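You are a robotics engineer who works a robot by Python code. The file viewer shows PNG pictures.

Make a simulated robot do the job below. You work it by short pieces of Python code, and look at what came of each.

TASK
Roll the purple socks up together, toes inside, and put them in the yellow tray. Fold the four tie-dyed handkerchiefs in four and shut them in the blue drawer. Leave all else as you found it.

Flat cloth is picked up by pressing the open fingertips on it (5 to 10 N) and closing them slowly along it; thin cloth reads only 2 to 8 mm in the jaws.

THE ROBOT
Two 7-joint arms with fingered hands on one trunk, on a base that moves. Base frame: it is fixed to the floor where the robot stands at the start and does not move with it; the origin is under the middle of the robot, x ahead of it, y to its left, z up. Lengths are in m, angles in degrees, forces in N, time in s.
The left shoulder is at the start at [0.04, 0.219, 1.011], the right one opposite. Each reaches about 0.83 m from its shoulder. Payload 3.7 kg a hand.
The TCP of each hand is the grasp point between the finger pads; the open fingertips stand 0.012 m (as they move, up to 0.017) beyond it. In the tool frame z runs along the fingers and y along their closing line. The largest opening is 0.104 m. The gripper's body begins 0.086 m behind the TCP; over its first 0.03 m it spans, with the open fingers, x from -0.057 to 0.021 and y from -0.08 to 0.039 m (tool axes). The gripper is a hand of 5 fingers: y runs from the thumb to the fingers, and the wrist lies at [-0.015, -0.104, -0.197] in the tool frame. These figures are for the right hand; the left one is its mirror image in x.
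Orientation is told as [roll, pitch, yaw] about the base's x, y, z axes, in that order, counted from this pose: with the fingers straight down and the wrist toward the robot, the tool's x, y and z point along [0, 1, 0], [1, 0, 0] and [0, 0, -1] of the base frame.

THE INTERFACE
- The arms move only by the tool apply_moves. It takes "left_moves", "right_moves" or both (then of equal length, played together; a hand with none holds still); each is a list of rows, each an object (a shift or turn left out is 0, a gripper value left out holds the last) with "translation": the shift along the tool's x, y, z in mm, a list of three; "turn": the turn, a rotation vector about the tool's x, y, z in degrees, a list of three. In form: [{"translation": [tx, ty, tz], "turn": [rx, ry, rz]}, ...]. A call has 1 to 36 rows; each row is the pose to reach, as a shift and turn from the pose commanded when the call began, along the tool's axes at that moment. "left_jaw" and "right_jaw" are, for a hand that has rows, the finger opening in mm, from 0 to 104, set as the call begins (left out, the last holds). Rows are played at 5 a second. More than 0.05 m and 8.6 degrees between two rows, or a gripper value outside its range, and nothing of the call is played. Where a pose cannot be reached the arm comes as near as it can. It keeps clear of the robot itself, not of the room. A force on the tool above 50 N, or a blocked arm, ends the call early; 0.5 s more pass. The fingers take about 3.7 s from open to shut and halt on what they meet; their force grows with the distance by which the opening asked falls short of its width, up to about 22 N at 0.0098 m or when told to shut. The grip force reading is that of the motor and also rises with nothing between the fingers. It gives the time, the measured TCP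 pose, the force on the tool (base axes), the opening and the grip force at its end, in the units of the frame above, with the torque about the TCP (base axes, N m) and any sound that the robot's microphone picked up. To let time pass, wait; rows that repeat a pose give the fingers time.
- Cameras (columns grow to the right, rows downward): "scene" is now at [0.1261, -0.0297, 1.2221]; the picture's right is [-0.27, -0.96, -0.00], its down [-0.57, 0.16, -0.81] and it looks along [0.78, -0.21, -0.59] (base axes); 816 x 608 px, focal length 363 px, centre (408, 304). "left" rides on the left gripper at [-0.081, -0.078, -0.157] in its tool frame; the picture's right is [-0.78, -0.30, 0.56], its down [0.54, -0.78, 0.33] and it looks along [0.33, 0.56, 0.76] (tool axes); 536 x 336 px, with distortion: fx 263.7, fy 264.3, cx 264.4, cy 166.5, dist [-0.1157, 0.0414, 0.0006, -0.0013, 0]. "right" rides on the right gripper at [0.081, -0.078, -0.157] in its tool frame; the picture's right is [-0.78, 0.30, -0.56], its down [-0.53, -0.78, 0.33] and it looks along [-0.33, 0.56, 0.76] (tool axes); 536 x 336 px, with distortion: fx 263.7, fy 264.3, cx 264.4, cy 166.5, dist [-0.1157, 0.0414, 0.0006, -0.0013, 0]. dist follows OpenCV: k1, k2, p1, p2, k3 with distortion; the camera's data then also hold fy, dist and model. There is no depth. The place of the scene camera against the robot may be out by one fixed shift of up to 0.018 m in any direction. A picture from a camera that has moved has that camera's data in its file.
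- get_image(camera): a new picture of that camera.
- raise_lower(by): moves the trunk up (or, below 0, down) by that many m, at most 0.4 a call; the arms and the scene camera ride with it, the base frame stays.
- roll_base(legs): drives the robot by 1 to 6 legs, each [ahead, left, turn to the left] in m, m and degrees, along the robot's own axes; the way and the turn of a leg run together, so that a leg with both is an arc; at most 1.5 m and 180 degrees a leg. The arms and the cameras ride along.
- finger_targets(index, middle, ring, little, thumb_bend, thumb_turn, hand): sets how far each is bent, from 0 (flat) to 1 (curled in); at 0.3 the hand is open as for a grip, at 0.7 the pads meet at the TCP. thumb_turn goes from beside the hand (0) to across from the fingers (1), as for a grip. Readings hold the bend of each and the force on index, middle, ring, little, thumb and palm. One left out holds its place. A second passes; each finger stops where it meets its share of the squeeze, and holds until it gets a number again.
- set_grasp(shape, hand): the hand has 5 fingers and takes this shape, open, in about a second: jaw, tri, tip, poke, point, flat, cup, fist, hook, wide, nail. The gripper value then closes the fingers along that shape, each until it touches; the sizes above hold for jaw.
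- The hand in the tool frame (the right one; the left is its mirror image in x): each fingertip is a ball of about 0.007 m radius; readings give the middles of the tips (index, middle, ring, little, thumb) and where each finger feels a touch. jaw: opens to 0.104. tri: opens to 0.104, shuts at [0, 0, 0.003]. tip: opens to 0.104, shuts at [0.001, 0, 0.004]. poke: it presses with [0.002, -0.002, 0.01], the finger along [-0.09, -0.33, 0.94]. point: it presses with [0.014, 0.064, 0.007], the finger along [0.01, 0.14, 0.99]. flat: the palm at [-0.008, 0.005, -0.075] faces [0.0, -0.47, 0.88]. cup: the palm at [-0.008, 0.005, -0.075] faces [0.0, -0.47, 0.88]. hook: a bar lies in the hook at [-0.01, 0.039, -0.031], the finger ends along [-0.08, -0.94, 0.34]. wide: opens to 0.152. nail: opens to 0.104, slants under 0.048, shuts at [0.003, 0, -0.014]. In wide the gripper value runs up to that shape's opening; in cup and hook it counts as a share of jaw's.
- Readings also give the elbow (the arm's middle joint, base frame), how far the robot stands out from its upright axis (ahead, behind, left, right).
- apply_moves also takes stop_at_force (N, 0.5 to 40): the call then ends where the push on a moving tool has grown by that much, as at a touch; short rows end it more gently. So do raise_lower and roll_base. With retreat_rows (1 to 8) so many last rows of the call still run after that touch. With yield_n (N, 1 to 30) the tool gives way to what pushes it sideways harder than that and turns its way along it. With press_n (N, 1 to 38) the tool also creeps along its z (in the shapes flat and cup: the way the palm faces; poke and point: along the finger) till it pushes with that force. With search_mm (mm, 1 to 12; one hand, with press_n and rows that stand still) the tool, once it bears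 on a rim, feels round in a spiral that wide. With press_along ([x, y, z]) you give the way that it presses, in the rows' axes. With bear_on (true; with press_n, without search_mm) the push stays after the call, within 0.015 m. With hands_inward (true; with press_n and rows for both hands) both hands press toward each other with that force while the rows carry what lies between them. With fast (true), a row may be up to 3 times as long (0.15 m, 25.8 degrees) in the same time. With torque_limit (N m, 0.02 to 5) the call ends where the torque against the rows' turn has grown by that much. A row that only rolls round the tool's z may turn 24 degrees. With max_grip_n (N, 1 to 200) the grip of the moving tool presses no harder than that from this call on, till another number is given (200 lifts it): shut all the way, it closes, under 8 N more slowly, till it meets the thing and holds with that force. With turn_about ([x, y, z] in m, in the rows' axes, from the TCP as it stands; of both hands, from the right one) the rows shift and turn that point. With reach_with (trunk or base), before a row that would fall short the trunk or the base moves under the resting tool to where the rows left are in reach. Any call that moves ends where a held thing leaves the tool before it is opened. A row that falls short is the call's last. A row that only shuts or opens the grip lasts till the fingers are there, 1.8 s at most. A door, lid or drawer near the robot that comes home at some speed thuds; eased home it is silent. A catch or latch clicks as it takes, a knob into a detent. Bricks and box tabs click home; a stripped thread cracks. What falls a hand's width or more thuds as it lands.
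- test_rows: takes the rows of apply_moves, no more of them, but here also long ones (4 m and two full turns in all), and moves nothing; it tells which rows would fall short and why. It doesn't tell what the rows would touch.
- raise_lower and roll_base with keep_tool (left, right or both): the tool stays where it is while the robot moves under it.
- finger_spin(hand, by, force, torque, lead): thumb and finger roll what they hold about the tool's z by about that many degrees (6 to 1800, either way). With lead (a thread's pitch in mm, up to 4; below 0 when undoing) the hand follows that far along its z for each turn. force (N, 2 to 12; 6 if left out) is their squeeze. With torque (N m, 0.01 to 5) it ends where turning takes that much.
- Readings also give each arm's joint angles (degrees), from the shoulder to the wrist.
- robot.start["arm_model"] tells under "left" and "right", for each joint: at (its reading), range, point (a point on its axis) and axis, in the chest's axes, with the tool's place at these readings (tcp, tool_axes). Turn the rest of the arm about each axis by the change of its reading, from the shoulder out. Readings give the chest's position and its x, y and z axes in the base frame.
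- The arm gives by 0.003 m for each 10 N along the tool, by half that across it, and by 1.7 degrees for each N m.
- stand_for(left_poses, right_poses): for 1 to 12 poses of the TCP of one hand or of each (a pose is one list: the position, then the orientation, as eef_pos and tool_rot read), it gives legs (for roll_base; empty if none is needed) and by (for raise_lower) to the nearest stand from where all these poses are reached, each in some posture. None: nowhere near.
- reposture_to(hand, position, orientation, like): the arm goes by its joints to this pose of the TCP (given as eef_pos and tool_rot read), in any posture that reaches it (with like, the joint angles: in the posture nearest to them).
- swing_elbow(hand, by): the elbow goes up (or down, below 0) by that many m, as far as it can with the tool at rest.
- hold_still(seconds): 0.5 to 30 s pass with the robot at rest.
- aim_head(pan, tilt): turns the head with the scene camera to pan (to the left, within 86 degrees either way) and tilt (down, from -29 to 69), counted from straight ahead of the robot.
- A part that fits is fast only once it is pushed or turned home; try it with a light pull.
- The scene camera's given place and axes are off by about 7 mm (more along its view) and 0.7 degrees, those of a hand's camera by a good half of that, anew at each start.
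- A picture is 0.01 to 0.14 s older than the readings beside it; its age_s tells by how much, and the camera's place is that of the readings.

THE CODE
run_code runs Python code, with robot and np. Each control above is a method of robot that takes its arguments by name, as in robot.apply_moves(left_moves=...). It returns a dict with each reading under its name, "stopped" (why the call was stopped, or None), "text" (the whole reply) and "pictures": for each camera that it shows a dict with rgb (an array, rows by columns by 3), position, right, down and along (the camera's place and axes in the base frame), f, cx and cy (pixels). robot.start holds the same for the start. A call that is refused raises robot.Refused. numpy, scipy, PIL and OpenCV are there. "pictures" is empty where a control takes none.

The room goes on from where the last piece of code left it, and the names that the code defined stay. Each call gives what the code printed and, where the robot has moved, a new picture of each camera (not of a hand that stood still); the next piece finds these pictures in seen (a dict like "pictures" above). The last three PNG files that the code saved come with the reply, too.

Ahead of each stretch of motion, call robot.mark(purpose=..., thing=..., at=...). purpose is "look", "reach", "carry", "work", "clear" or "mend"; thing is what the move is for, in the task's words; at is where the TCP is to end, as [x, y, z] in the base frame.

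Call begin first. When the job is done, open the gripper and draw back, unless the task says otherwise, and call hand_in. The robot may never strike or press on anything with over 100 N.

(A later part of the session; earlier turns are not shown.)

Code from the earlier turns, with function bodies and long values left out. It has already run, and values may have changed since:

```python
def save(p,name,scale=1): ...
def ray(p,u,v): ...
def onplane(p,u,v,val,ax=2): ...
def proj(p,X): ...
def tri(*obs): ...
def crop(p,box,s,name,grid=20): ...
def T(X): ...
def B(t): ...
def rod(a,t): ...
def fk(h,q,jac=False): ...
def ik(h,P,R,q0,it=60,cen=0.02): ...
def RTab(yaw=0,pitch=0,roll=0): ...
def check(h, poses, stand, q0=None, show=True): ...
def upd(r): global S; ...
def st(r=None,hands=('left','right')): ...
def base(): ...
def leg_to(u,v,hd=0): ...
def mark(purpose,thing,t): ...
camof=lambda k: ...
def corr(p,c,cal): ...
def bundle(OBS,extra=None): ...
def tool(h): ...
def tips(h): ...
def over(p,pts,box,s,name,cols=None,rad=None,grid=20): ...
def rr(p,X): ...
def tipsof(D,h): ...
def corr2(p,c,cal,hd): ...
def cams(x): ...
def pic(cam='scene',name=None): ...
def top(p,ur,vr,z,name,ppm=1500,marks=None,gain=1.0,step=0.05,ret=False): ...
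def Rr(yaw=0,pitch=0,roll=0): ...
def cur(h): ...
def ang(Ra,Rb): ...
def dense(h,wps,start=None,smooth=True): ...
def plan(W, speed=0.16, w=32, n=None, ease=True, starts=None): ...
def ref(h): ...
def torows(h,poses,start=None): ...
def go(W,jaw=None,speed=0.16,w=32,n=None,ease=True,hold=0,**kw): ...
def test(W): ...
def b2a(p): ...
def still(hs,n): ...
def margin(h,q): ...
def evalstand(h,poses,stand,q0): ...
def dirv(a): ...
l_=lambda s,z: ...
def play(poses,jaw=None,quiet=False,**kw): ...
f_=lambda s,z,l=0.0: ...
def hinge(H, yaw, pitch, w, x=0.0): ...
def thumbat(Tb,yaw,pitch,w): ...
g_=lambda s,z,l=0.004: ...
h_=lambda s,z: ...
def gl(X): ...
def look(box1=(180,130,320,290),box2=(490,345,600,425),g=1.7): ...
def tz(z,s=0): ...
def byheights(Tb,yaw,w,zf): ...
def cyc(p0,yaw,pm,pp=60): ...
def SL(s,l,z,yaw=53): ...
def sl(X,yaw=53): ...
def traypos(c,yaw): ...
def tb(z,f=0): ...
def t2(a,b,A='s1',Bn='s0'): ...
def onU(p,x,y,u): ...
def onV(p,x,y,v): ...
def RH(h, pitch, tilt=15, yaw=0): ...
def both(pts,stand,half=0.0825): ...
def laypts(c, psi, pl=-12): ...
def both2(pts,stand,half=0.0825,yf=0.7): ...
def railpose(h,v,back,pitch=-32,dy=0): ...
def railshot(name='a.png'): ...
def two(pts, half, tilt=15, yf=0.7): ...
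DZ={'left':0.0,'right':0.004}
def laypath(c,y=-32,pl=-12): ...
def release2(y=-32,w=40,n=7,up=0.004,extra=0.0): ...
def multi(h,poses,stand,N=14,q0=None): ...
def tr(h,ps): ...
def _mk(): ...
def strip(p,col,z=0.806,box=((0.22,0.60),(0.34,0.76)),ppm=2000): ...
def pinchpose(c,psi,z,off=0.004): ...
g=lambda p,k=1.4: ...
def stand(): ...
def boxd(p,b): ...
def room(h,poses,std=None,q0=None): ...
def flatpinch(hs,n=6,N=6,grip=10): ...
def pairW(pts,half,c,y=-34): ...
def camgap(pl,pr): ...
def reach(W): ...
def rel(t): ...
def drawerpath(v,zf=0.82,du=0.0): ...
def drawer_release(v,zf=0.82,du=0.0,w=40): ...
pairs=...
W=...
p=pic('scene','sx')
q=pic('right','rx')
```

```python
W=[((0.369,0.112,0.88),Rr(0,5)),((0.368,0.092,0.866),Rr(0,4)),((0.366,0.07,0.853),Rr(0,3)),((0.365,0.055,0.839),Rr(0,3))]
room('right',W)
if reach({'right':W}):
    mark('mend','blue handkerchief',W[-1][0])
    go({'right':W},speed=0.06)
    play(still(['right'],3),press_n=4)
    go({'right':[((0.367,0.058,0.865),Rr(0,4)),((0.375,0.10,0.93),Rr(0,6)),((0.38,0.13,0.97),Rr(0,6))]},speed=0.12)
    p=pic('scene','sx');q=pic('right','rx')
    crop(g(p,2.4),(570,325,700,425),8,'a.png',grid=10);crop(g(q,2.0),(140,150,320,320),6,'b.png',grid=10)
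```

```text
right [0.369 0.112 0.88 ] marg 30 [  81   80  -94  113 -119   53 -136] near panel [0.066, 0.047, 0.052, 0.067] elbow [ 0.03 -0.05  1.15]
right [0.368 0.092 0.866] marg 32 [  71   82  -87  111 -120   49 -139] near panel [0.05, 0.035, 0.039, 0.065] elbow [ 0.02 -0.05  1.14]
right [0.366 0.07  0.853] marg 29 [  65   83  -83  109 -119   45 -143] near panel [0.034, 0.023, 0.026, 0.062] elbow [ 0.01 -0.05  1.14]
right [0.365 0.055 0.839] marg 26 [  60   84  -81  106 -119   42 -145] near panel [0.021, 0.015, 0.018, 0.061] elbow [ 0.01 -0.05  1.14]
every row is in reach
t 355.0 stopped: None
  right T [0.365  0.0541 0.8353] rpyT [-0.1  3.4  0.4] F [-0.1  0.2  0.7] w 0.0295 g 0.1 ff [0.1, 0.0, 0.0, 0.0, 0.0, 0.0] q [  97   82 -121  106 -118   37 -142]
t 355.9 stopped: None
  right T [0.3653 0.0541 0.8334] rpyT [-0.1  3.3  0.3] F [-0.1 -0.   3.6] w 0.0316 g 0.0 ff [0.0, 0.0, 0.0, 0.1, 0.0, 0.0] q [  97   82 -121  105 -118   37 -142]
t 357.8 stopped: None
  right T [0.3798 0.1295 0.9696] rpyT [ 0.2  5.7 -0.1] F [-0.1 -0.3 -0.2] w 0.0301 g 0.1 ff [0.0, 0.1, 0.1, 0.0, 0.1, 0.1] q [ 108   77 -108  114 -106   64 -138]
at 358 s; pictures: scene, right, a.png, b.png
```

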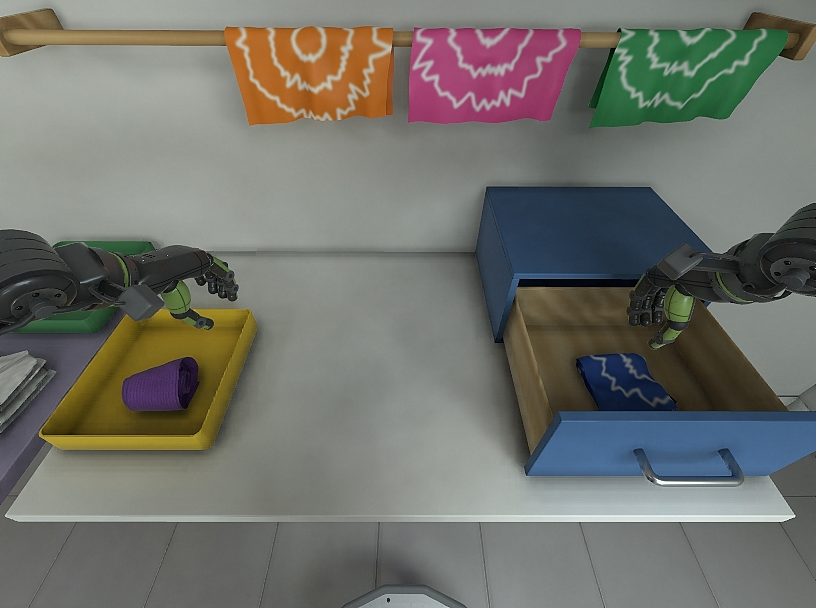

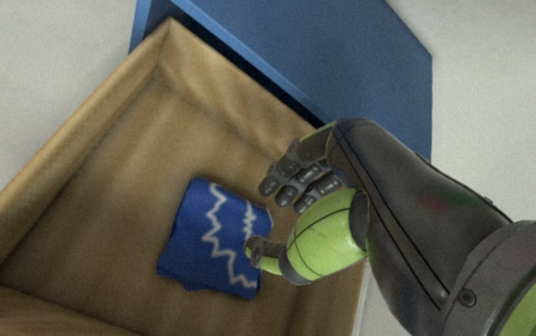

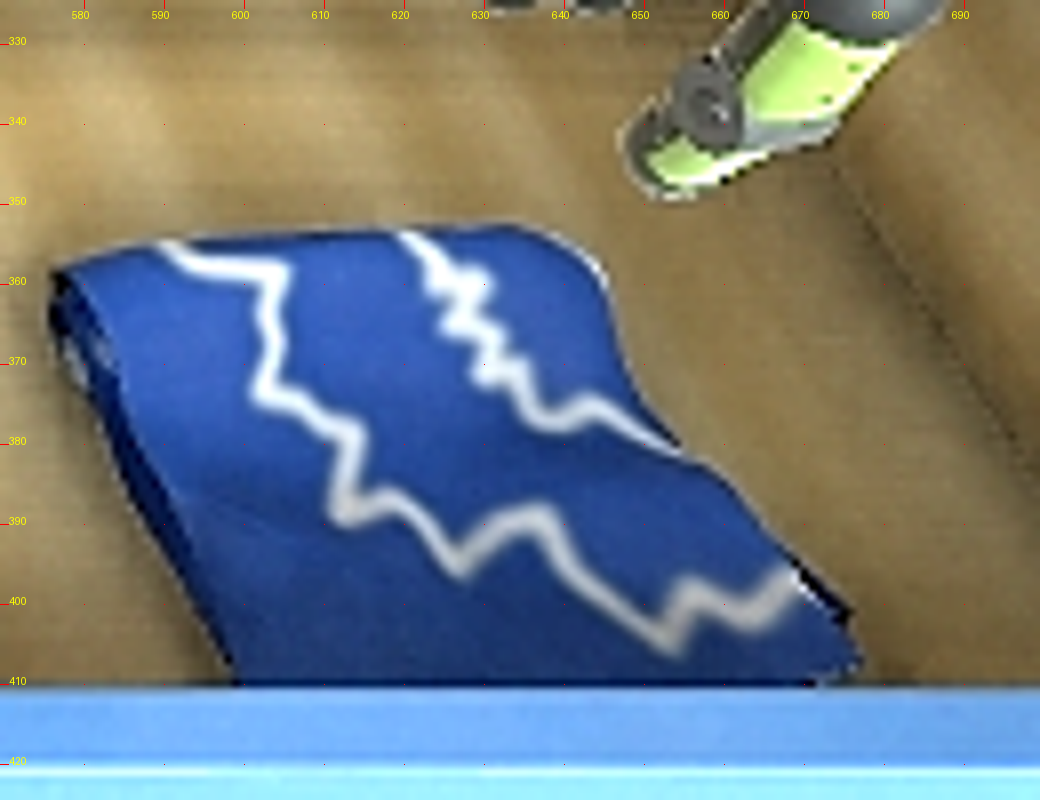

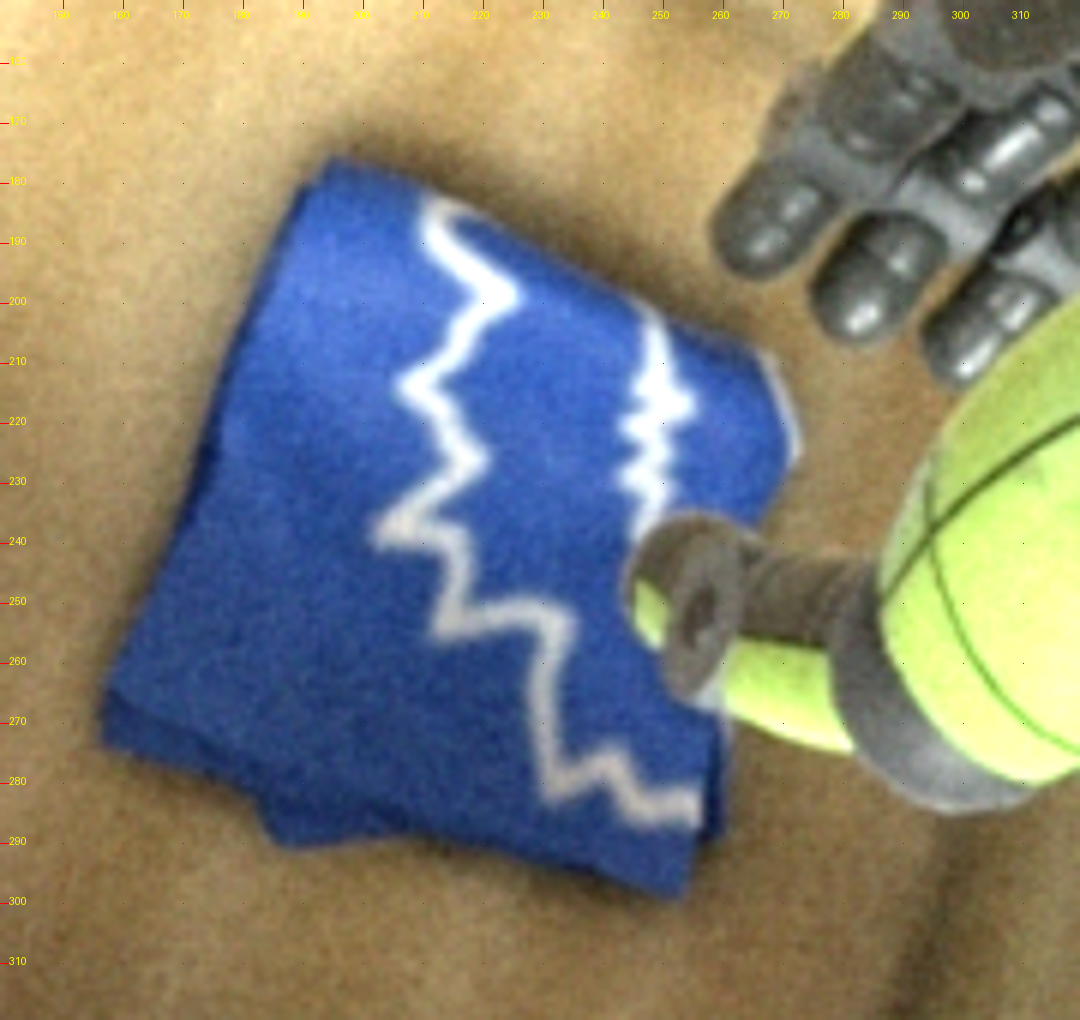

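```python
W0=[((0.368,0.12,0.89),Rr(0,5)),((0.363,0.117,0.838),Rr(0,4))]
W1=[((0.395,0.088,0.833),Rr(0,2)),((0.428,0.062,0.833),Rr(0,0))]
W2=[((0.424,0.064,0.862),Rr(0,0)),((0.395,0.085,0.93),Rr(0,0)),((0.39,0.13,1.0),Rr(0,-3))]
room('right',W0+W1+W2)
if reach({'right':W0+W1+W2}):
    mark('carry','blue handkerchief',W1[-1][0])
    go({'right':W0},speed=0.12)
    play(still(['right'],2),press_n=4)
    z=cur('right')[0][2]
    go({'right':[((a[0],a[1],z),b) for a,b in W1]},speed=0.08,press_n=4)
    mark('clear','blue handkerchief',W2[-1][0])
    go({'right':W2},speed=0.14)
    p=pic('scene','sx');q=pic('right','rx')
    top(q,(0.26,0.54),(-0.05,0.29),0.826,'a.png',ppm=2800,gain=2.0,step=0.02);top(p,(0.26,0.54),(-0.05,0.29),0.826,'b.png',ppm=2800,gain=2.2,step=0.02)
```

```text
right [0.368 0.12  0.89 ] marg 29 [  81   80  -93  115 -119   55 -135] near panel [0.075, 0.051, 0.059, 0.066] elbow [ 0.04 -0.05  1.15]
right [0.363 0.117 0.838] marg 30 [  67   79  -88  113 -128   48 -131] near panel [0.022, 0.016, 0.019, 0.06] elbow [ 0.04 -0.05  1.13]
right [0.395 0.088 0.833] marg 33 [  66   77  -86  104 -124   43 -138] near panel [0.023, 0.033, 0.042, 0.09] elbow [ 0.04 -0.04  1.13]
right [0.428 0.062 0.833] marg 26 [  69   74  -89   95 -119   39 -145] near cab [0.125, 0.037, 0.103, -0.001] elbow [ 0.06 -0.04  1.12]
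right [0.424 0.064 0.862] marg 25 [  72   76  -87   98 -116   43 -146] near cab [0.139, 0.041, 0.112, 0.003] elbow [ 0.05 -0.04  1.13]
right [0.395 0.085 0.93 ] marg 27 [  76   82  -81  110 -114   54 -144] near cab [0.2, 0.078, 0.167, 0.033] elbow [ 0.02 -0.05  1.15]
right [0.39 0.13 1.  ] marg 25 [  83   80  -77  118 -114   65 -138] near cab [0.254, 0.123, 0.218, 0.083] elbow [ 0.03 -0.05  1.16]
every row is in reach
t 359.7 stopped: None
  right T [0.3628 0.1167 0.837 ] rpyT [ 0.3  4.2 -0.2] F [0.  0.2 0.1] w 0.0301 g 0.1 ff [0.1, 0.0, 0.0, 0.1, 0.1, 0.1] q [  94   77 -117  113 -127   44 -126]
t 360.3 stopped: None
  right T [0.3629 0.1169 0.8348] rpyT [ 0.3  4.1 -0.1] F [-0.1  0.2  2. ] w 0.0301 g 0.1 ff [0.0, 0.1, 0.1, 0.0, 0.1, 0.1] q [  93   77 -117  113 -128   44 -126]
t 362.2 stopped: None
  right T [0.428  0.0622 0.8343] rpyT [ 0.1  0.1 -0. ] F [-1.4  0.5  4.5] w 0.031 g 0.1 ff [0.0, 0.0, 0.0, 0.0, 0.0, 0.1] q [  92   73 -117   95 -117   33 -140]
t 364.3 stopped: None
  right T [0.3888 0.13   0.9981] rpyT [-0.4 -3.2 -0.2] F [-0.1 -0.3  0. ] w 0.0298 g 0.1 ff [0.0, 0.0, 0.0, 0.0, 0.1, 0.0] q [ 107   80 -103  119 -113   62 -135]
at 364 s; pictures: scene, right, a.png, b.png
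```

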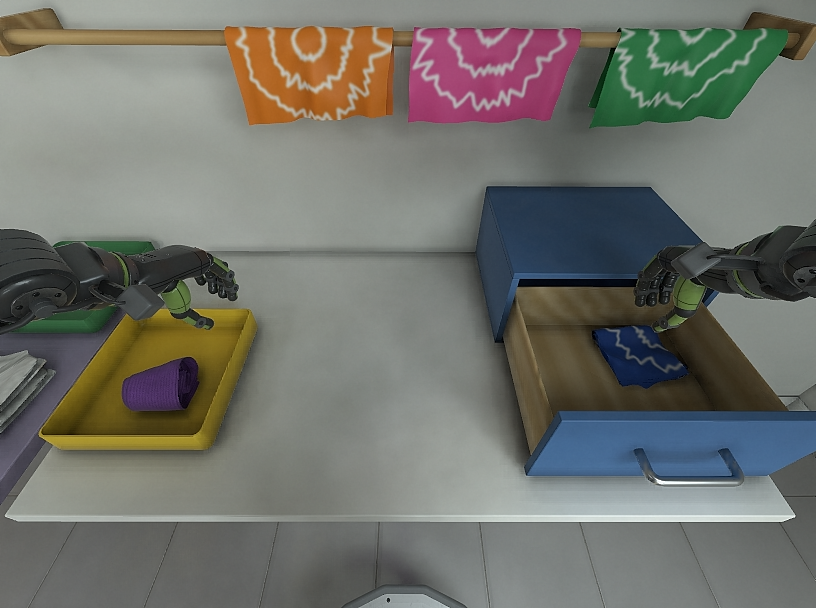

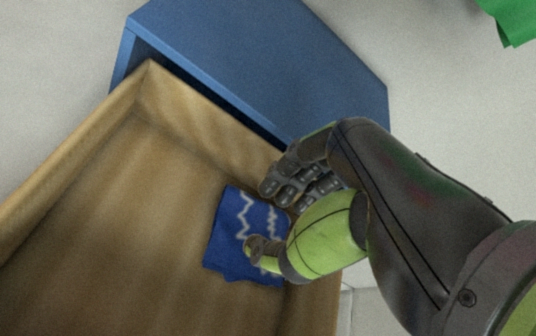

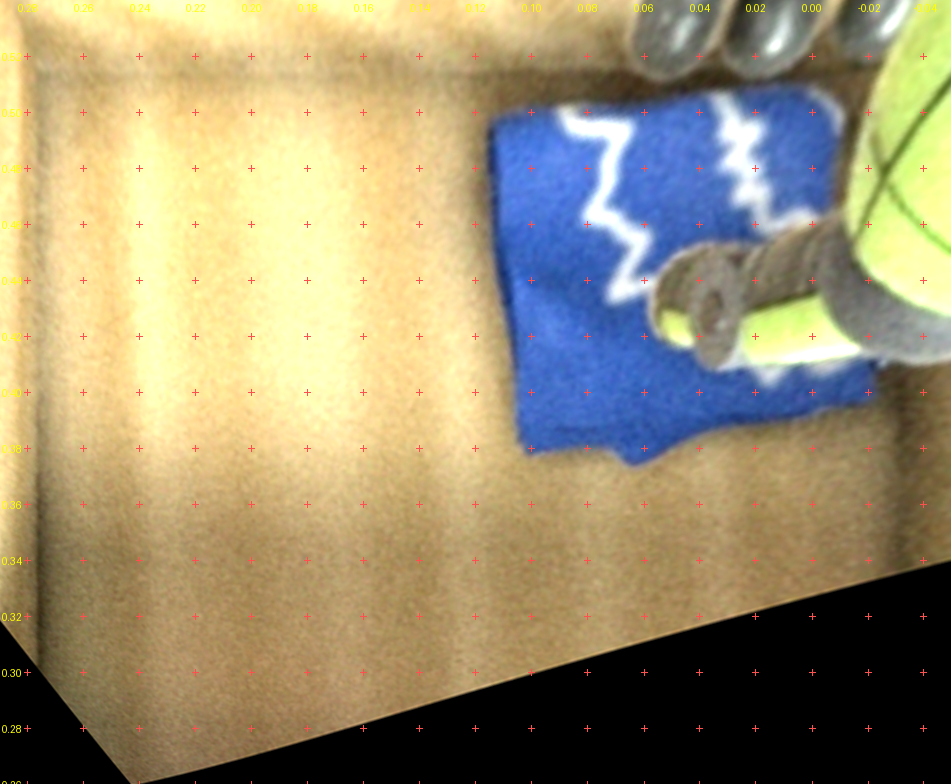

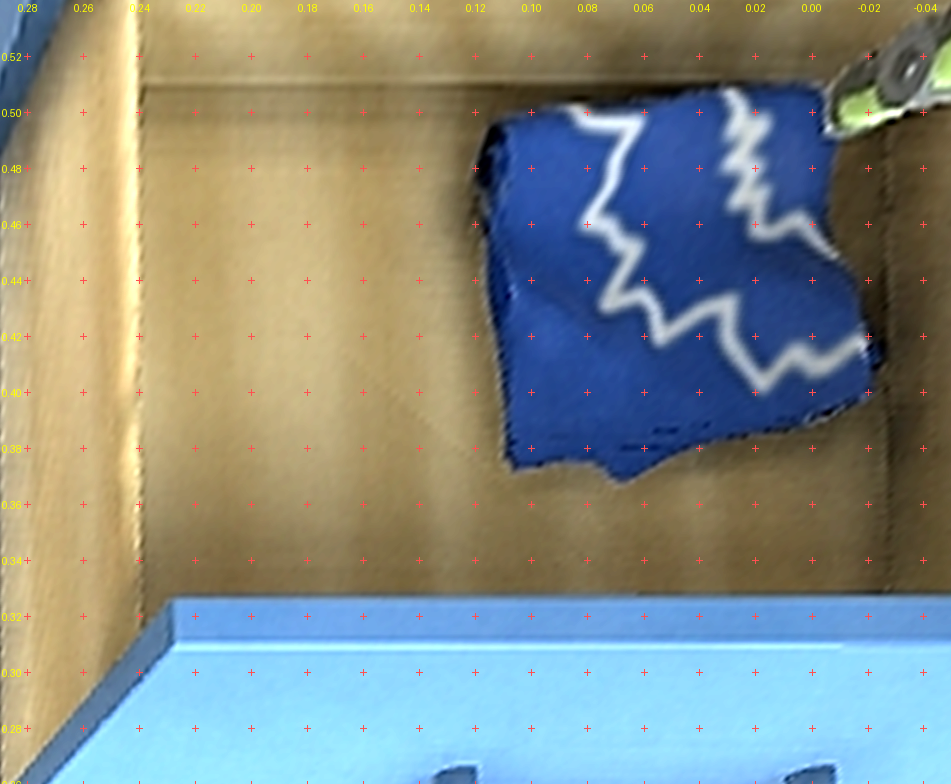

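```python
def railapproach(vc,pl,pr):
    Pl,Rl=ref('left');Pr,Rr_=ref('right');vl,vr=vc+0.0815,vc-0.0815
    return {'left':[((0.44,0.65*Pl[1]+0.35*vl,max(1.13,Pl[2]+0.03)),RH('left',-20,7,-10)),((0.51,0.15*Pl[1]+0.85*vl,1.275),RH('left',0.5*(pl-24),13,-3)),((0.585,vl,1.32),RH('left',pl)),railpose('left',vl,0.055,pl)],
            'right':[((0.42,0.62*Pr[1]+0.38*vr,1.15),RH('right',-10,7)),((0.51,0.12*Pr[1]+0.88*vr,1.29),RH('right',0.5*(pr-15),13)),((0.595,vr,1.335),RH('right',pr)),railpose('right',vr,0.055,pr)]}
DZ['right']=0.001;print(DZ)
vc,pl,pr=0.613,-40,-20
W=railapproach(vc,pl,pr)
Wg={h:[railpose(h,vc+s*0.0815,-0.002,p_)] for h,s,p_ in(('left',1,pl),('right',-1,pr))}
Wl=two([((0.640,vc,1.335),0,-32),((0.605,vc,1.365),0,-34),((0.555,vc-0.01,1.33),0,-32),((0.52,vc-0.03,1.22),0,-27),((0.51,vc-0.06,1.13),-4,-22)],0.083)
Wy=two(laypath((0.40,0.55)),0.083)
reach({h:W[h]+Wg[h]+Wl[h]+Wy[h] for h in W})
print([float(camgap(a,b)) for a,b in zip(W['left']+Wg['left'],W['right']+Wg['right'])])
for h in W: room(h,W[h]+Wg[h])
```

```text
{'left': 0.0, 'right': 0.001}
right hand would fall short: row 4, 5, 6 (row 4: joint 4 at its end (1 is at the shoulder); short by 0.042 m and 0.0 degrees; another posture of the arm reaches the last pose; with reach_with the robo
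[0.292, 0.093, 0.061, 0.062, 0.05]
left [0.44  0.731 1.13 ] marg 28 [  89   69  -65  116 -110   62 -138] near tray [0.319, 0.313, 0.383, 0.295] elbow [0.09 0.99 1.17]
left [0.51  0.703 1.275] marg 38 [ 110   55  -75   97 -111   59 -133] near tray [0.359, 0.445, 0.505, 0.429] elbow [0.14 0.95 1.23]
left [0.585 0.694 1.32 ] marg 39 [ 116   46  -86   81 -113   45 -133] near tray [0.382, 0.48, 0.53, 0.466] elbow [0.17 0.91 1.27]
left [0.637 0.694 1.302] marg 33 [ 116   39  -92   68 -108   37 -138] near tray [0.382, 0.464, 0.513, 0.451] elbow [0.19 0.88 1.27]
left [0.673 0.694 1.258] marg 31 [ 112   35  -96   61 -106   29 -140] near tray [0.366, 0.425, 0.47, 0.413] elbow [0.21 0.87 1.26]
right [0.42  0.283 1.15 ] marg 29 [ 115   57  -88  115 -105   75 -117] near cab [0.353, 0.232, 0.333, 0.216] elbow [0.13 0.01 1.24]
right [0.51  0.483 1.29 ] marg 40 [ 124   17  -89   75 -103   71 -114] near panel [0.311, 0.426, 0.491, 0.422] elbow [0.21 0.19 1.34]
right [0.595 0.532 1.335] marg 15 [ 123   -8  -87   25  -96   64 -140] near panel [0.307, 0.512, 0.569, 0.516] elbow [0.22 0.32 1.33]
right [0.653 0.532 1.313] marg -29 [ 118  -16  -87    5  -93   57 -153] near panel [0.284, 0.488, 0.574, 0.535] elbow [0.22 0.37 1.3 ]
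right [0.673 0.532 1.259] marg -24 [ 112  -16  -89    5  -92   52 -153] near panel [0.259, 0.458, 0.544, 0.515] elbow [0.24 0.37 1.27]
at 364 s; pictures: scene
```

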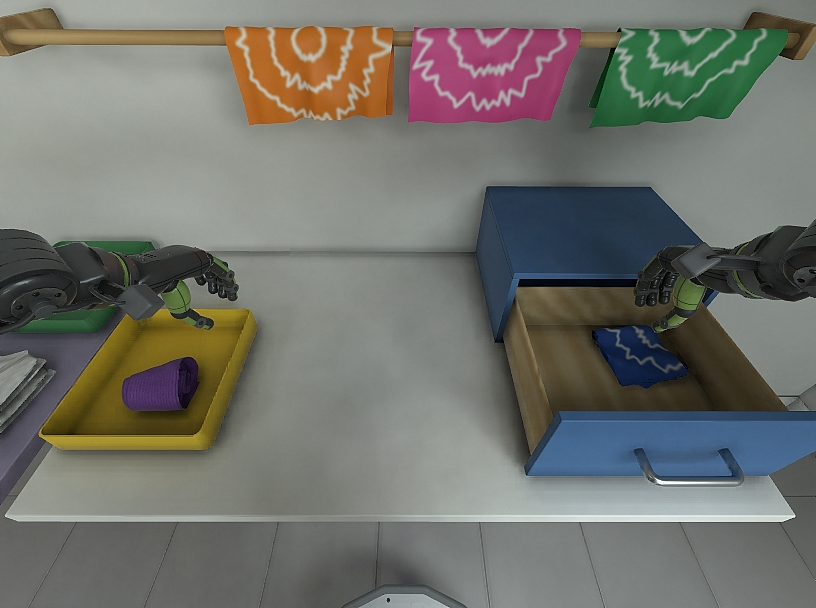

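```python
for pr in(-27,-29,-31,-33):
    W=railapproach(vc,pl,pr)
    Wg={h:[railpose(h,vc+s*0.0815,-0.002,p_),railpose(h,vc+s*0.0815,0.038,p_)] for h,s,p_ in(('left',1,pl),('right',-1,pr))}
    ok=reach({h:W[h]+Wg[h]+Wl[h]+Wy[h] for h in W})
    if ok: break
print(pr)
if ok:
    pr-=1;W=railapproach(vc,pl,pr)
    mark('reach','orange handkerchief',railpose('right',vc-0.0815,0,pr)[0])
    go(W,jaw={'left':46,'right':46},speed=0.22)
    railshot()
```

```text
every row is in reach
-27
t 368.8 stopped: None
  left T [0.6374 0.6926 1.2978] rpyT [-14.8 -39.9   0. ] F [-0.5  0.1  0.4] w 0.0442 g 0.1 ff [0.0, 0.0, 0.0, 0.0, 0.1, 0.0] q [  96   35  -54   70 -126   54 -148]
  right T [0.6439 0.5329 1.3057] rpyT [ 14.6 -28.4  -0. ] F [-1.   0.3  0.8] w 0.0451 g 0.1 ff [0.0, 0.0, 0.0, 0.0, 0.0, 0.1] q [ 117   -7  -88   28 -106   52 -136]
at 369 s; pictures: scene, right, left, a.png
```

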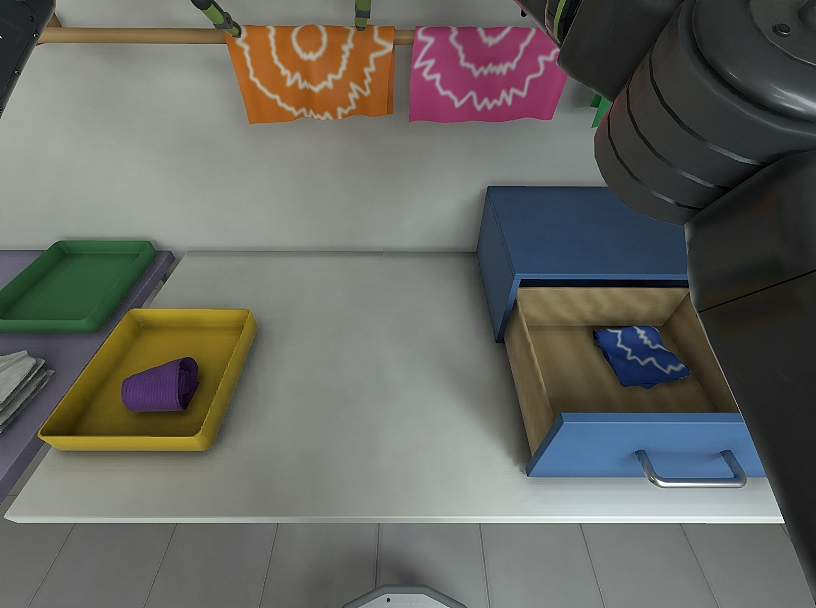

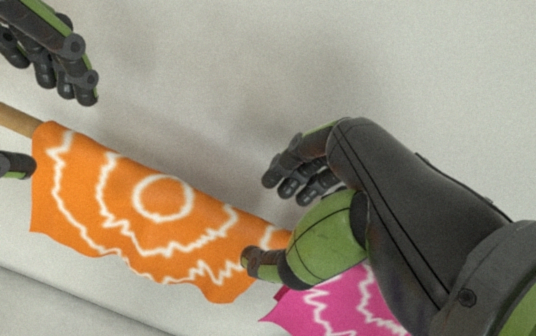

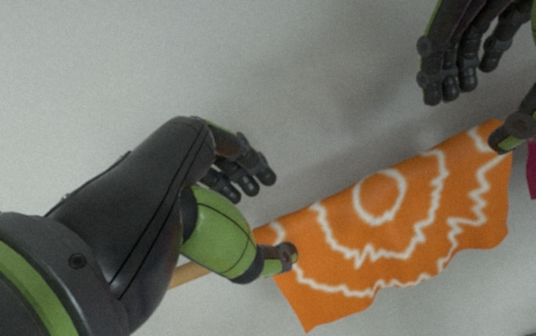

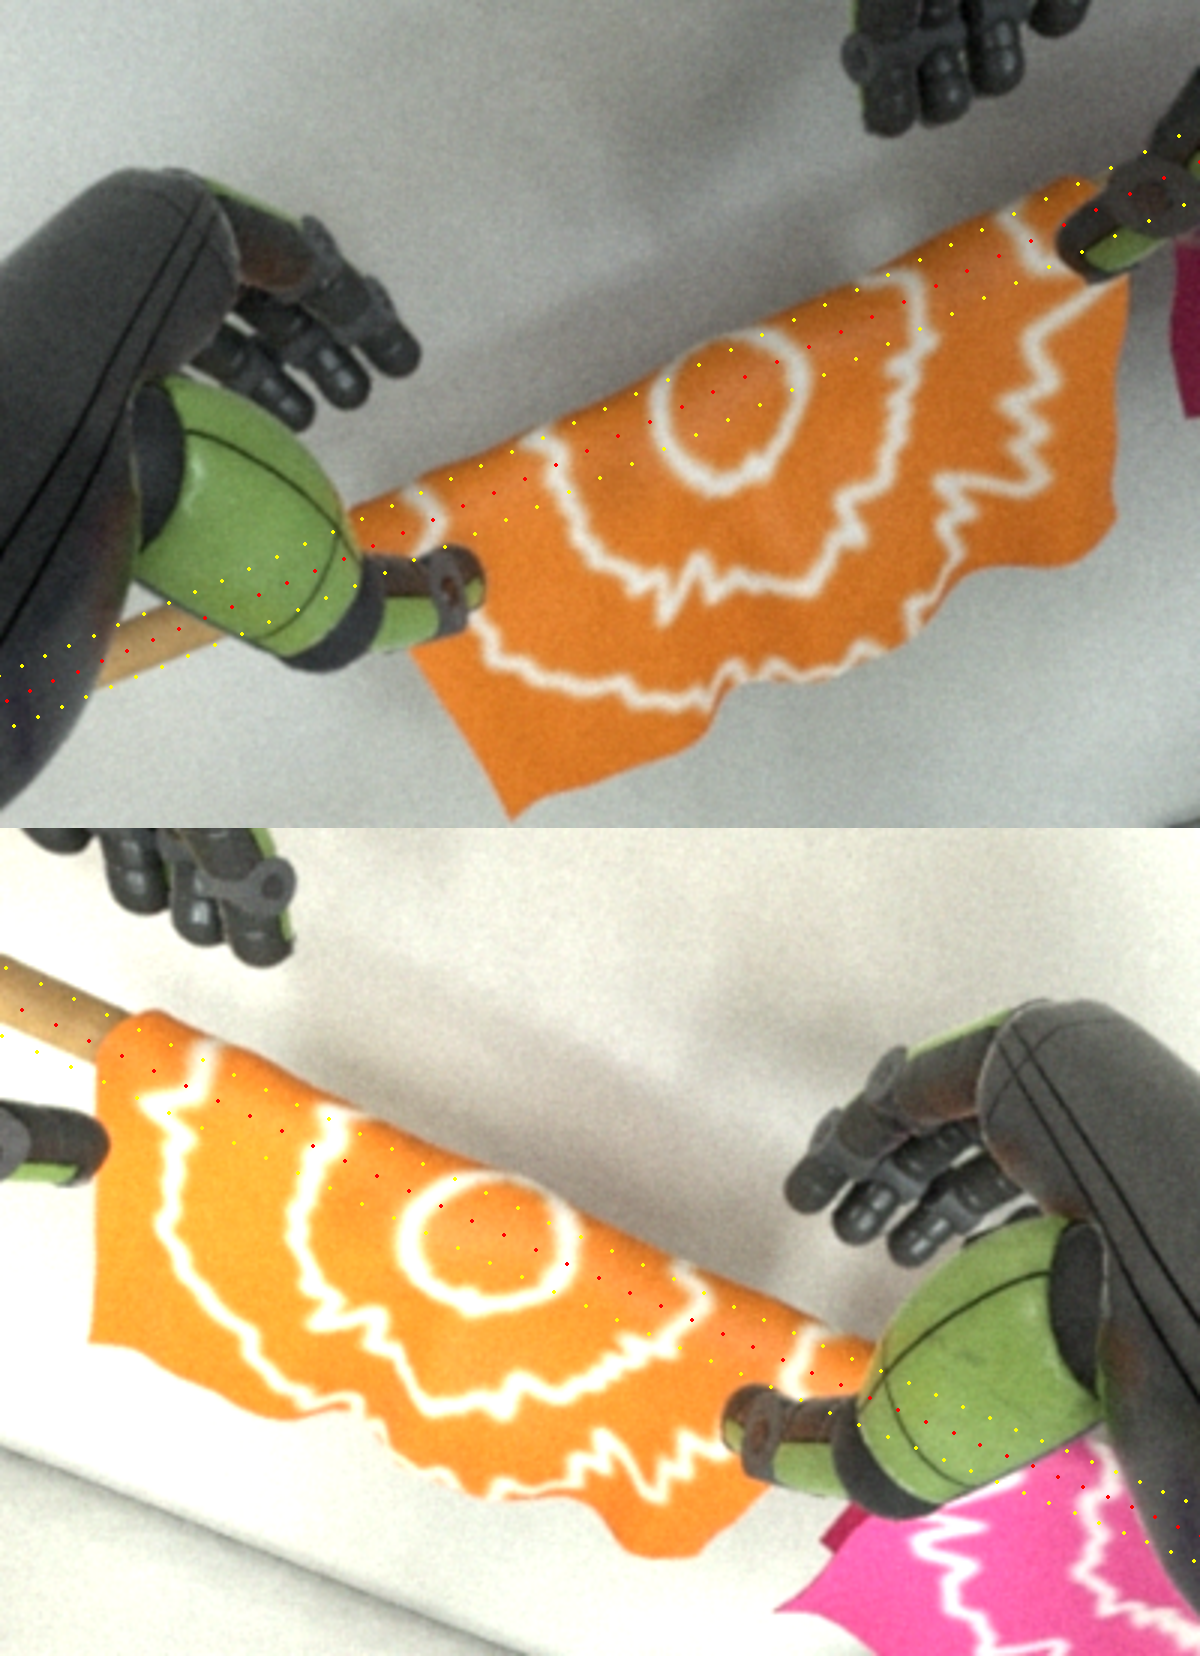

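```python
def railpinch(vc,pl,pr):
    HS=(('left',1,pl),('right',-1,pr))
    go({h:[railpose(h,vc+s*0.0815,-0.002,p_,0.001)] for h,s,p_ in HS},speed=0.08,quiet=True)
    play(still(['left','right'],5),jaw={'left':0,'right':0},max_grip_n=10)
    backs=list(np.linspace(0.0005,0.006,3))+list(np.linspace(0.0075,0.024,14))+[0.026,0.029,0.033,0.038]
    play({h:[railpose(h,vc+s*0.0815,b,p_,0.001) for b in backs] for h,s,p_ in HS})
mark('reach','orange handkerchief',railpose('right',vc-0.0815,0,pr)[0])
railpinch(vc,pl,pr)
```

```text
t 374.0 stopped: None
  left T [0.6757 0.6933 1.2552] rpyT [-14.7 -39.9  -0.4] F [ 3.5 -0.1  0.8] w 0.0051 g 10.0 ff [0.1, 0.1, 0.0, 1.1, 0.3, 0.0] q [  92   32  -55   63 -126   46 -152]
  right T [0.6752 0.532  1.2551] rpyT [ 14.7 -28.2   0. ] F [7.6 0.3 0.6] w 0.0 g 9.9 ff [0.0, 0.0, 0.0, 0.5, 0.8, 0.0] q [ 112   -9  -89   24 -107   47 -137]
t 378.7 stopped: None
  left T [0.6517 0.6929 1.2842] rpyT [-14.8 -39.7   0. ] F [-0.7 -0.3 -0.1] w 0.0039 g 10.3 ff [0.0, 0.0, 0.0, 0.0, 0.1, 0.0] q [  95   34  -55   68 -126   51 -149]
  right T [0.654  0.5329 1.2892] rpyT [ 14.7 -28.2   0. ] F [-1.6 -0.8  0.1] w 0.0 g 9.7 ff [0.0, 0.1, 0.1, 0.0, 0.0, 0.0] q [ 116   -7  -88   28 -106   51 -135]
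at 379 s; pictures: scene, right, left
```

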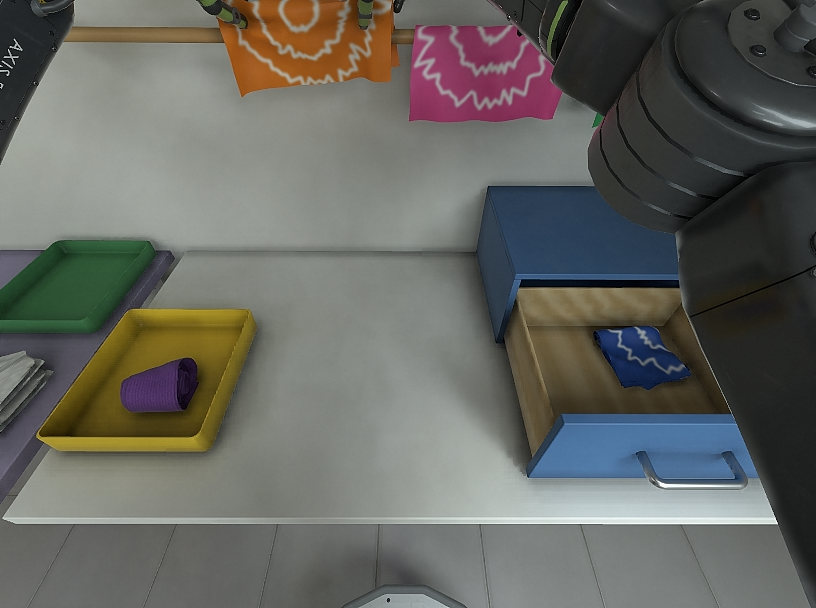

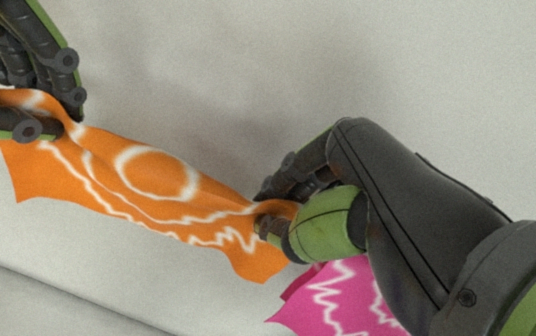

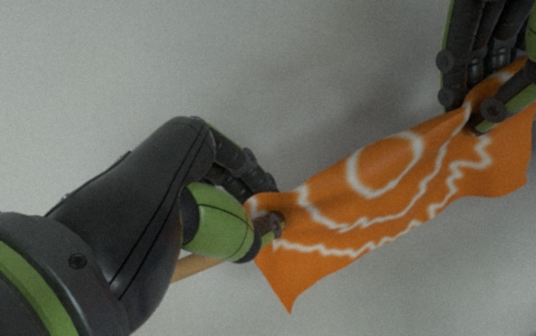

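```python
Wl=two([((0.636,vc,1.335),0,-33),((0.603,vc,1.365),0,-34),((0.555,vc-0.01,1.33),0,-32),((0.52,vc-0.04,1.22),-3,-27),((0.505,vc-0.09,1.10),-12,-22)],0.082)
if reach(Wl):
    mark('carry','orange handkerchief',(0.315,0.505,0.823))
    go(Wl,speed=0.17)
    p=pic('scene','sx');q=pic('right','rx');l=pic('left','lx')
    crop(g(p,1.1),(260,150,480,340),5,'a.png')
```

```text
every row is in reach
t 383.9 stopped: None
  left T [0.5193 0.6044 1.1016] rpyT [-15.  -22.1  -8.5] F [-0.1 -0.1 -0.2] w 0.0039 g 10.1 ff [0.0, 0.1, 0.1, 0.1, 0.0, 0.0] q [  78   44  -60  104 -127   62 -128]
  right T [0.4868 0.4438 1.1037] rpyT [ 14.8 -22.1  -8.1] F [-1.2 -0.   0.6] w 0.0 g 9.9 ff [0.0, 0.0, 0.1, 0.0, 0.0, 0.0] q [ 113   29 -103  109 -133   70  -77]
at 384 s; pictures: scene, right, left, a.png
```

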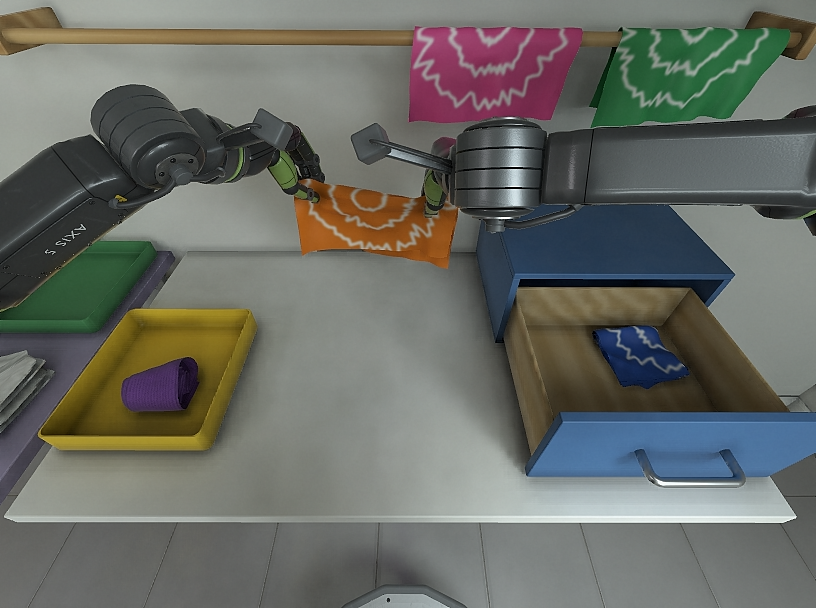

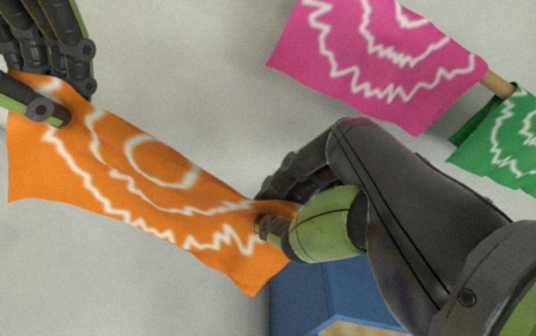

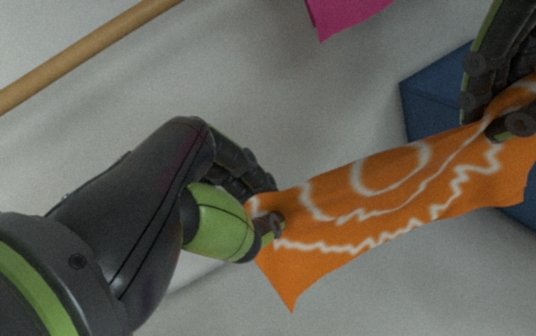

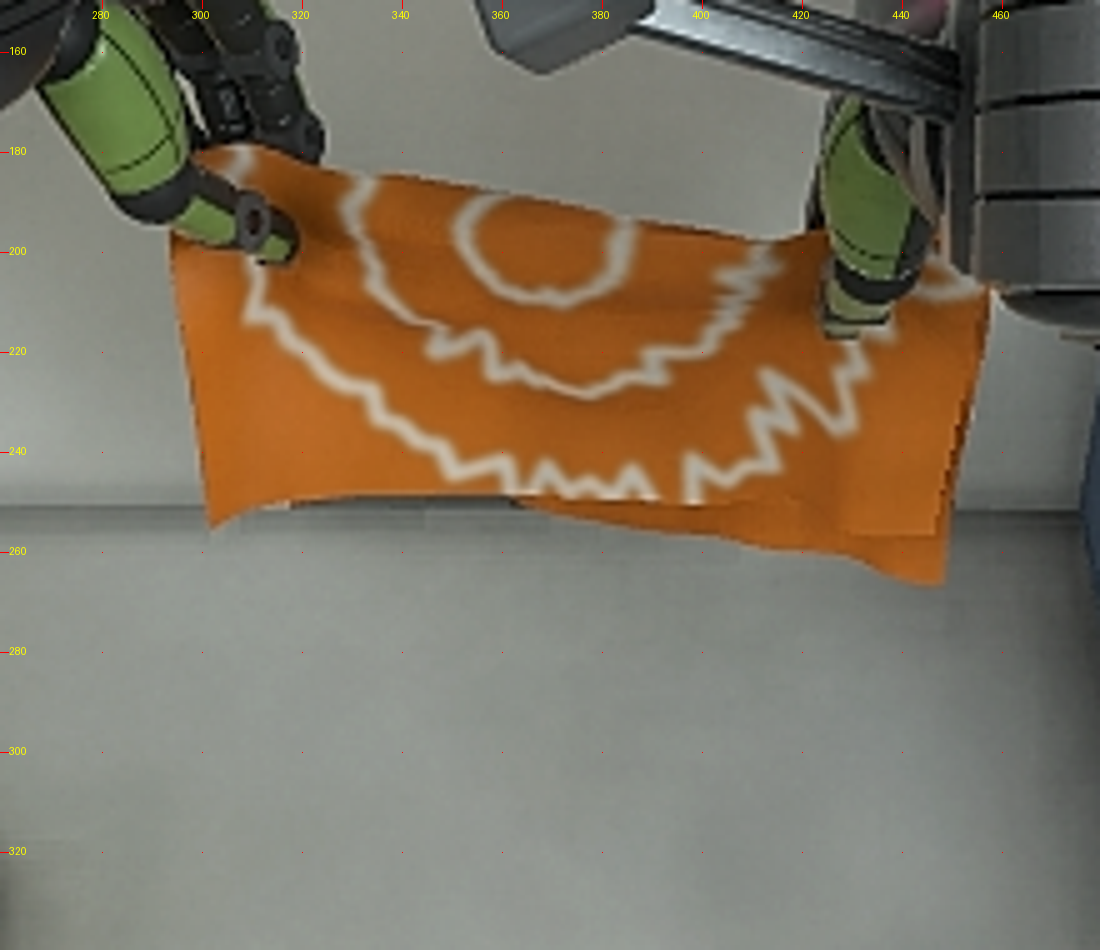

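```python
DZ['right']=0.004
Wy=two(laypath((0.40,0.55)),0.083)
if reach(Wy):
    mark('carry','orange handkerchief',Wy['right'][-1][0])
    go(Wy,speed=0.14)
    mark('clear','orange handkerchief',(0.30,0.51,0.88))
    release2()
    p=pic('scene','sx');q=pic('right','rx');l=pic('left','lx')
    top(q,(0.24,0.56),(0.40,0.74),0.807,'a.png',ppm=2600,gain=1.0,step=0.02);top(l,(0.24,0.56),(0.40,0.74),0.804,'b.png',ppm=2600,gain=1.3,step=0.02)
```

```text
every row is in reach
t 388.3 stopped: None
  left T [0.4013 0.647  0.8204] rpyT [-15.  -12.3 -22.5] F [-0.3 -0.9  0.1] w 0.0039 g 9.7 ff [0.0, 0.1, 0.0, 0.0, 0.0, 0.0] q [  46   60  -70  110 -133   30 -140]
  right T [0.3146 0.5054 0.8252] rpyT [ 14.9 -12.1 -22.4] F [-0.5  0.7  0.6] w 0.0 g 10.0 ff [0.0, 0.0, 0.0, 0.1, 0.0, 0.0] q [  79    6 -117  117 -155  102  -34]
t 390.0 stopped: None
  left T [0.3841 0.6587 0.829 ] rpyT [-15.  -12.2 -22.5] F [ 0.2 -0.5 -0.4] w 0.0372 g 0.0 ff [0.0, 0.0, 0.0, 0.1, 0.0, 0.0] q [  45   64  -69  114 -133   29 -139]
  right T [0.2973 0.5167 0.8332] rpyT [ 14.9 -12.1 -22.4] F [-0.8 -0.1  0.5] w 0.0402 g 0.0 ff [0.0, 0.0, 0.0, 0.0, 0.1, 0.0] q [  81    2 -118  118 -151  105  -30]
at 390 s; pictures: scene, right, left, a.png, b.png
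```

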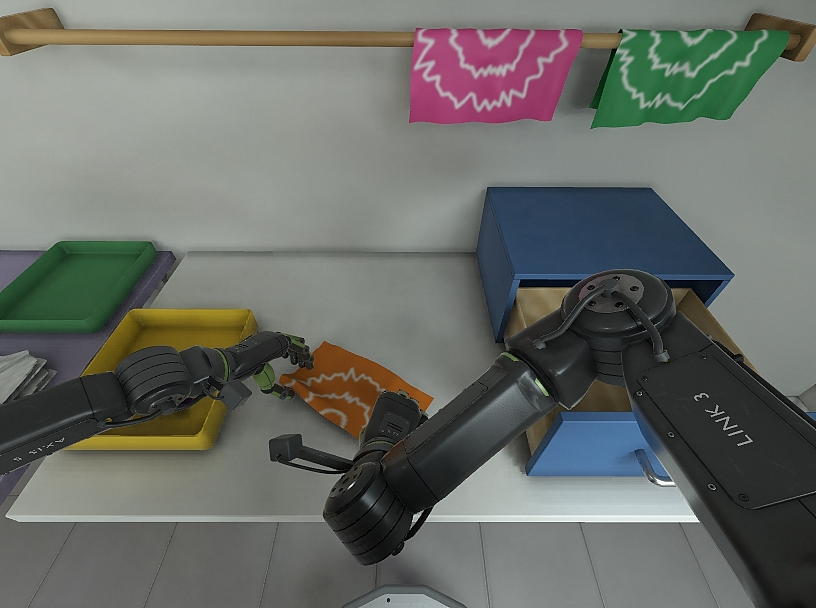

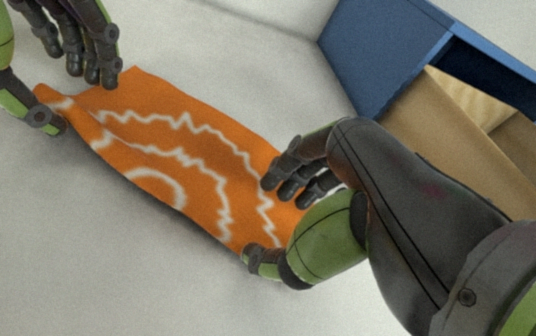

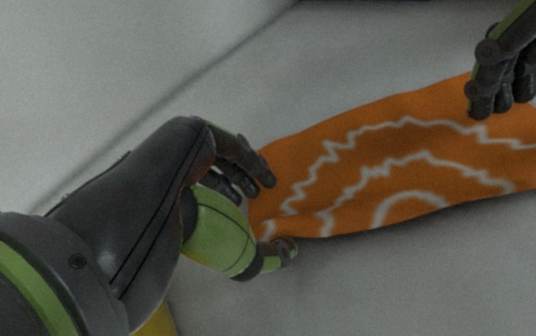

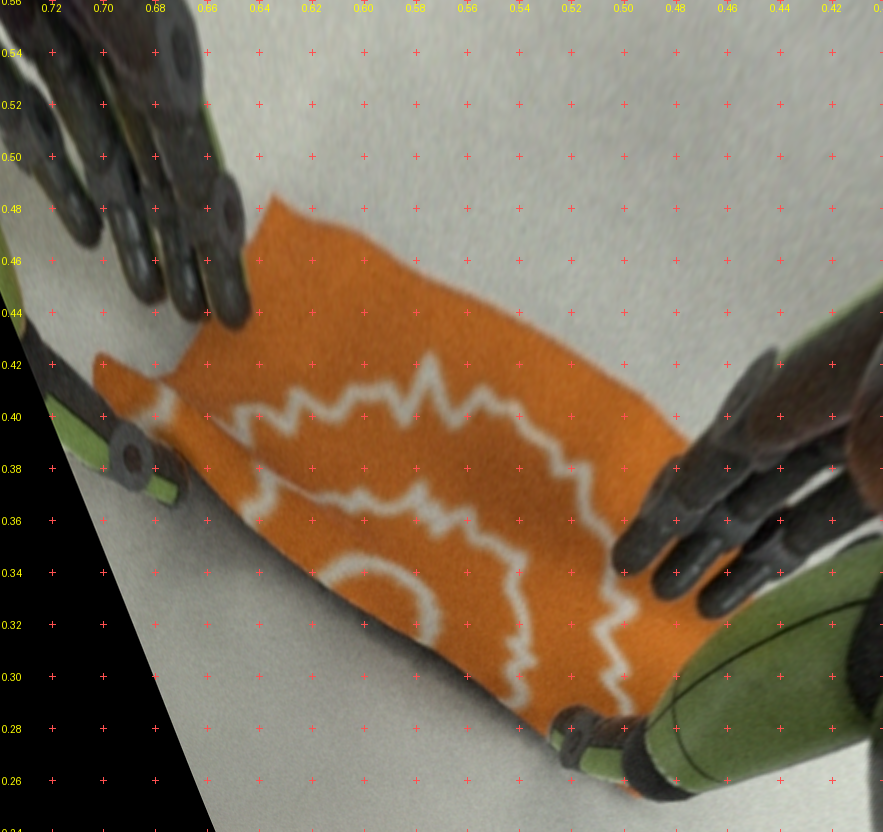

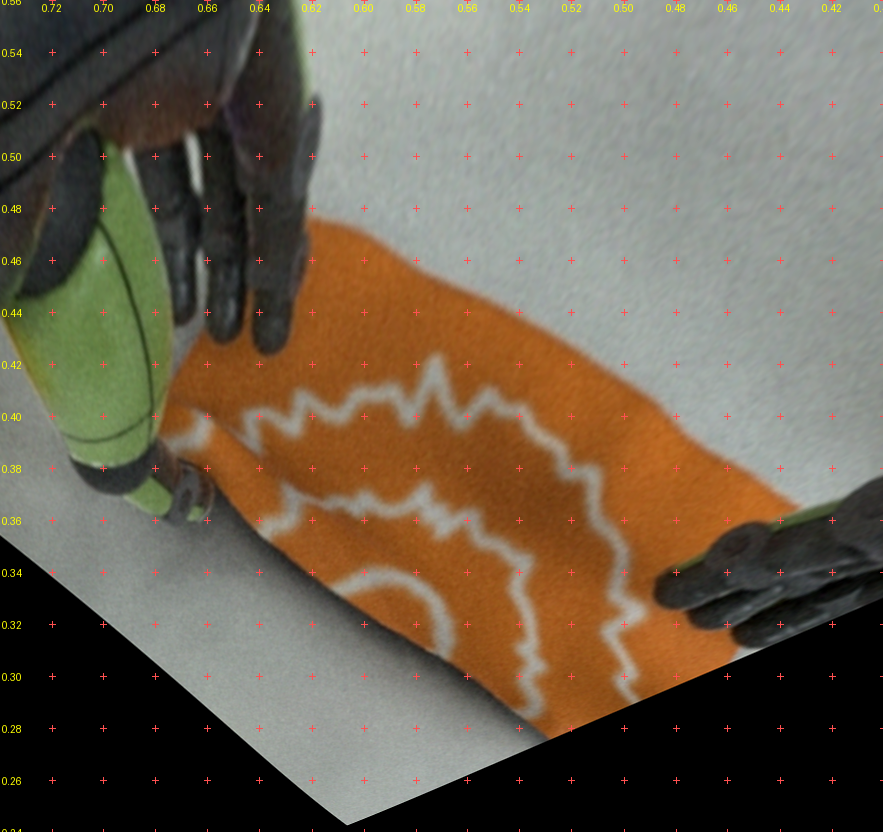

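```python
def overstrip(c,psi,brush=0.03,y=-32):
    Pl,Rl=ref('left');Pr,Rr_=ref('right');d=dirv(y)
    return {'left':[(Pl-d*brush+[0,0,0.003],Rl),(Pl-d*(brush+0.012)+[0,0.005,0.045],Rl),((0.385,0.725,0.94),RH('left',-12,6,-20)),((0.41,0.75,0.98),RH('left',-12,1,-20))],
       'right':[(Pr-d*0.008+[0,0,0.018],Rr_),(Pr+[0.008,0,0.05],RH('right',-9,11,-8)),((0.5*(Pr[0]+c[0])+0.01,0.5*(Pr[1]+c[1]),0.90),RH('right',-3,4,24)),((c[0],c[1],0.885),Rr(psi,0))]}
W=overstrip((0.372,0.562),56)
if reach(W):
    mark('reach','orange handkerchief',(0.372,0.562,0.815))
    go(W,jaw={'right':64},speed=0.16,w=38)
    p=pic('scene','sx');q=pic('right','rx');l=pic('left','lx')
    top(q,(0.22,0.54),(0.40,0.74),0.807,'a.png',ppm=2600,gain=1.0,step=0.02);top(p,(0.22,0.54),(0.40,0.74),0.805,'b.png',ppm=2600,gain=1.2,step=0.02)
```

```text
every row is in reach
t 394.2 stopped: None
  left T [0.4078 0.7508 0.9807] rpyT [ -1.1 -12.3 -20.3] F [-0.4 -0.1  0. ] w 0.0372 g 0.1 ff [0.0, 0.1, 0.0, 0.0, 0.0, 0.1] q [  62   75  -59  120 -116   51 -150]
  right T [0.3712 0.5619 0.8867] rpyT [-0.1  0.  56.1] F [-0.4 -0.1  0.4] w 0.0631 g 0.0 ff [0.0, 0.0, 0.0, 0.1, 0.0, 0.0] q [ 101   13 -117  100 -112   34 -134]
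at 394 s; pictures: scene, right, left, a.png, b.png
```

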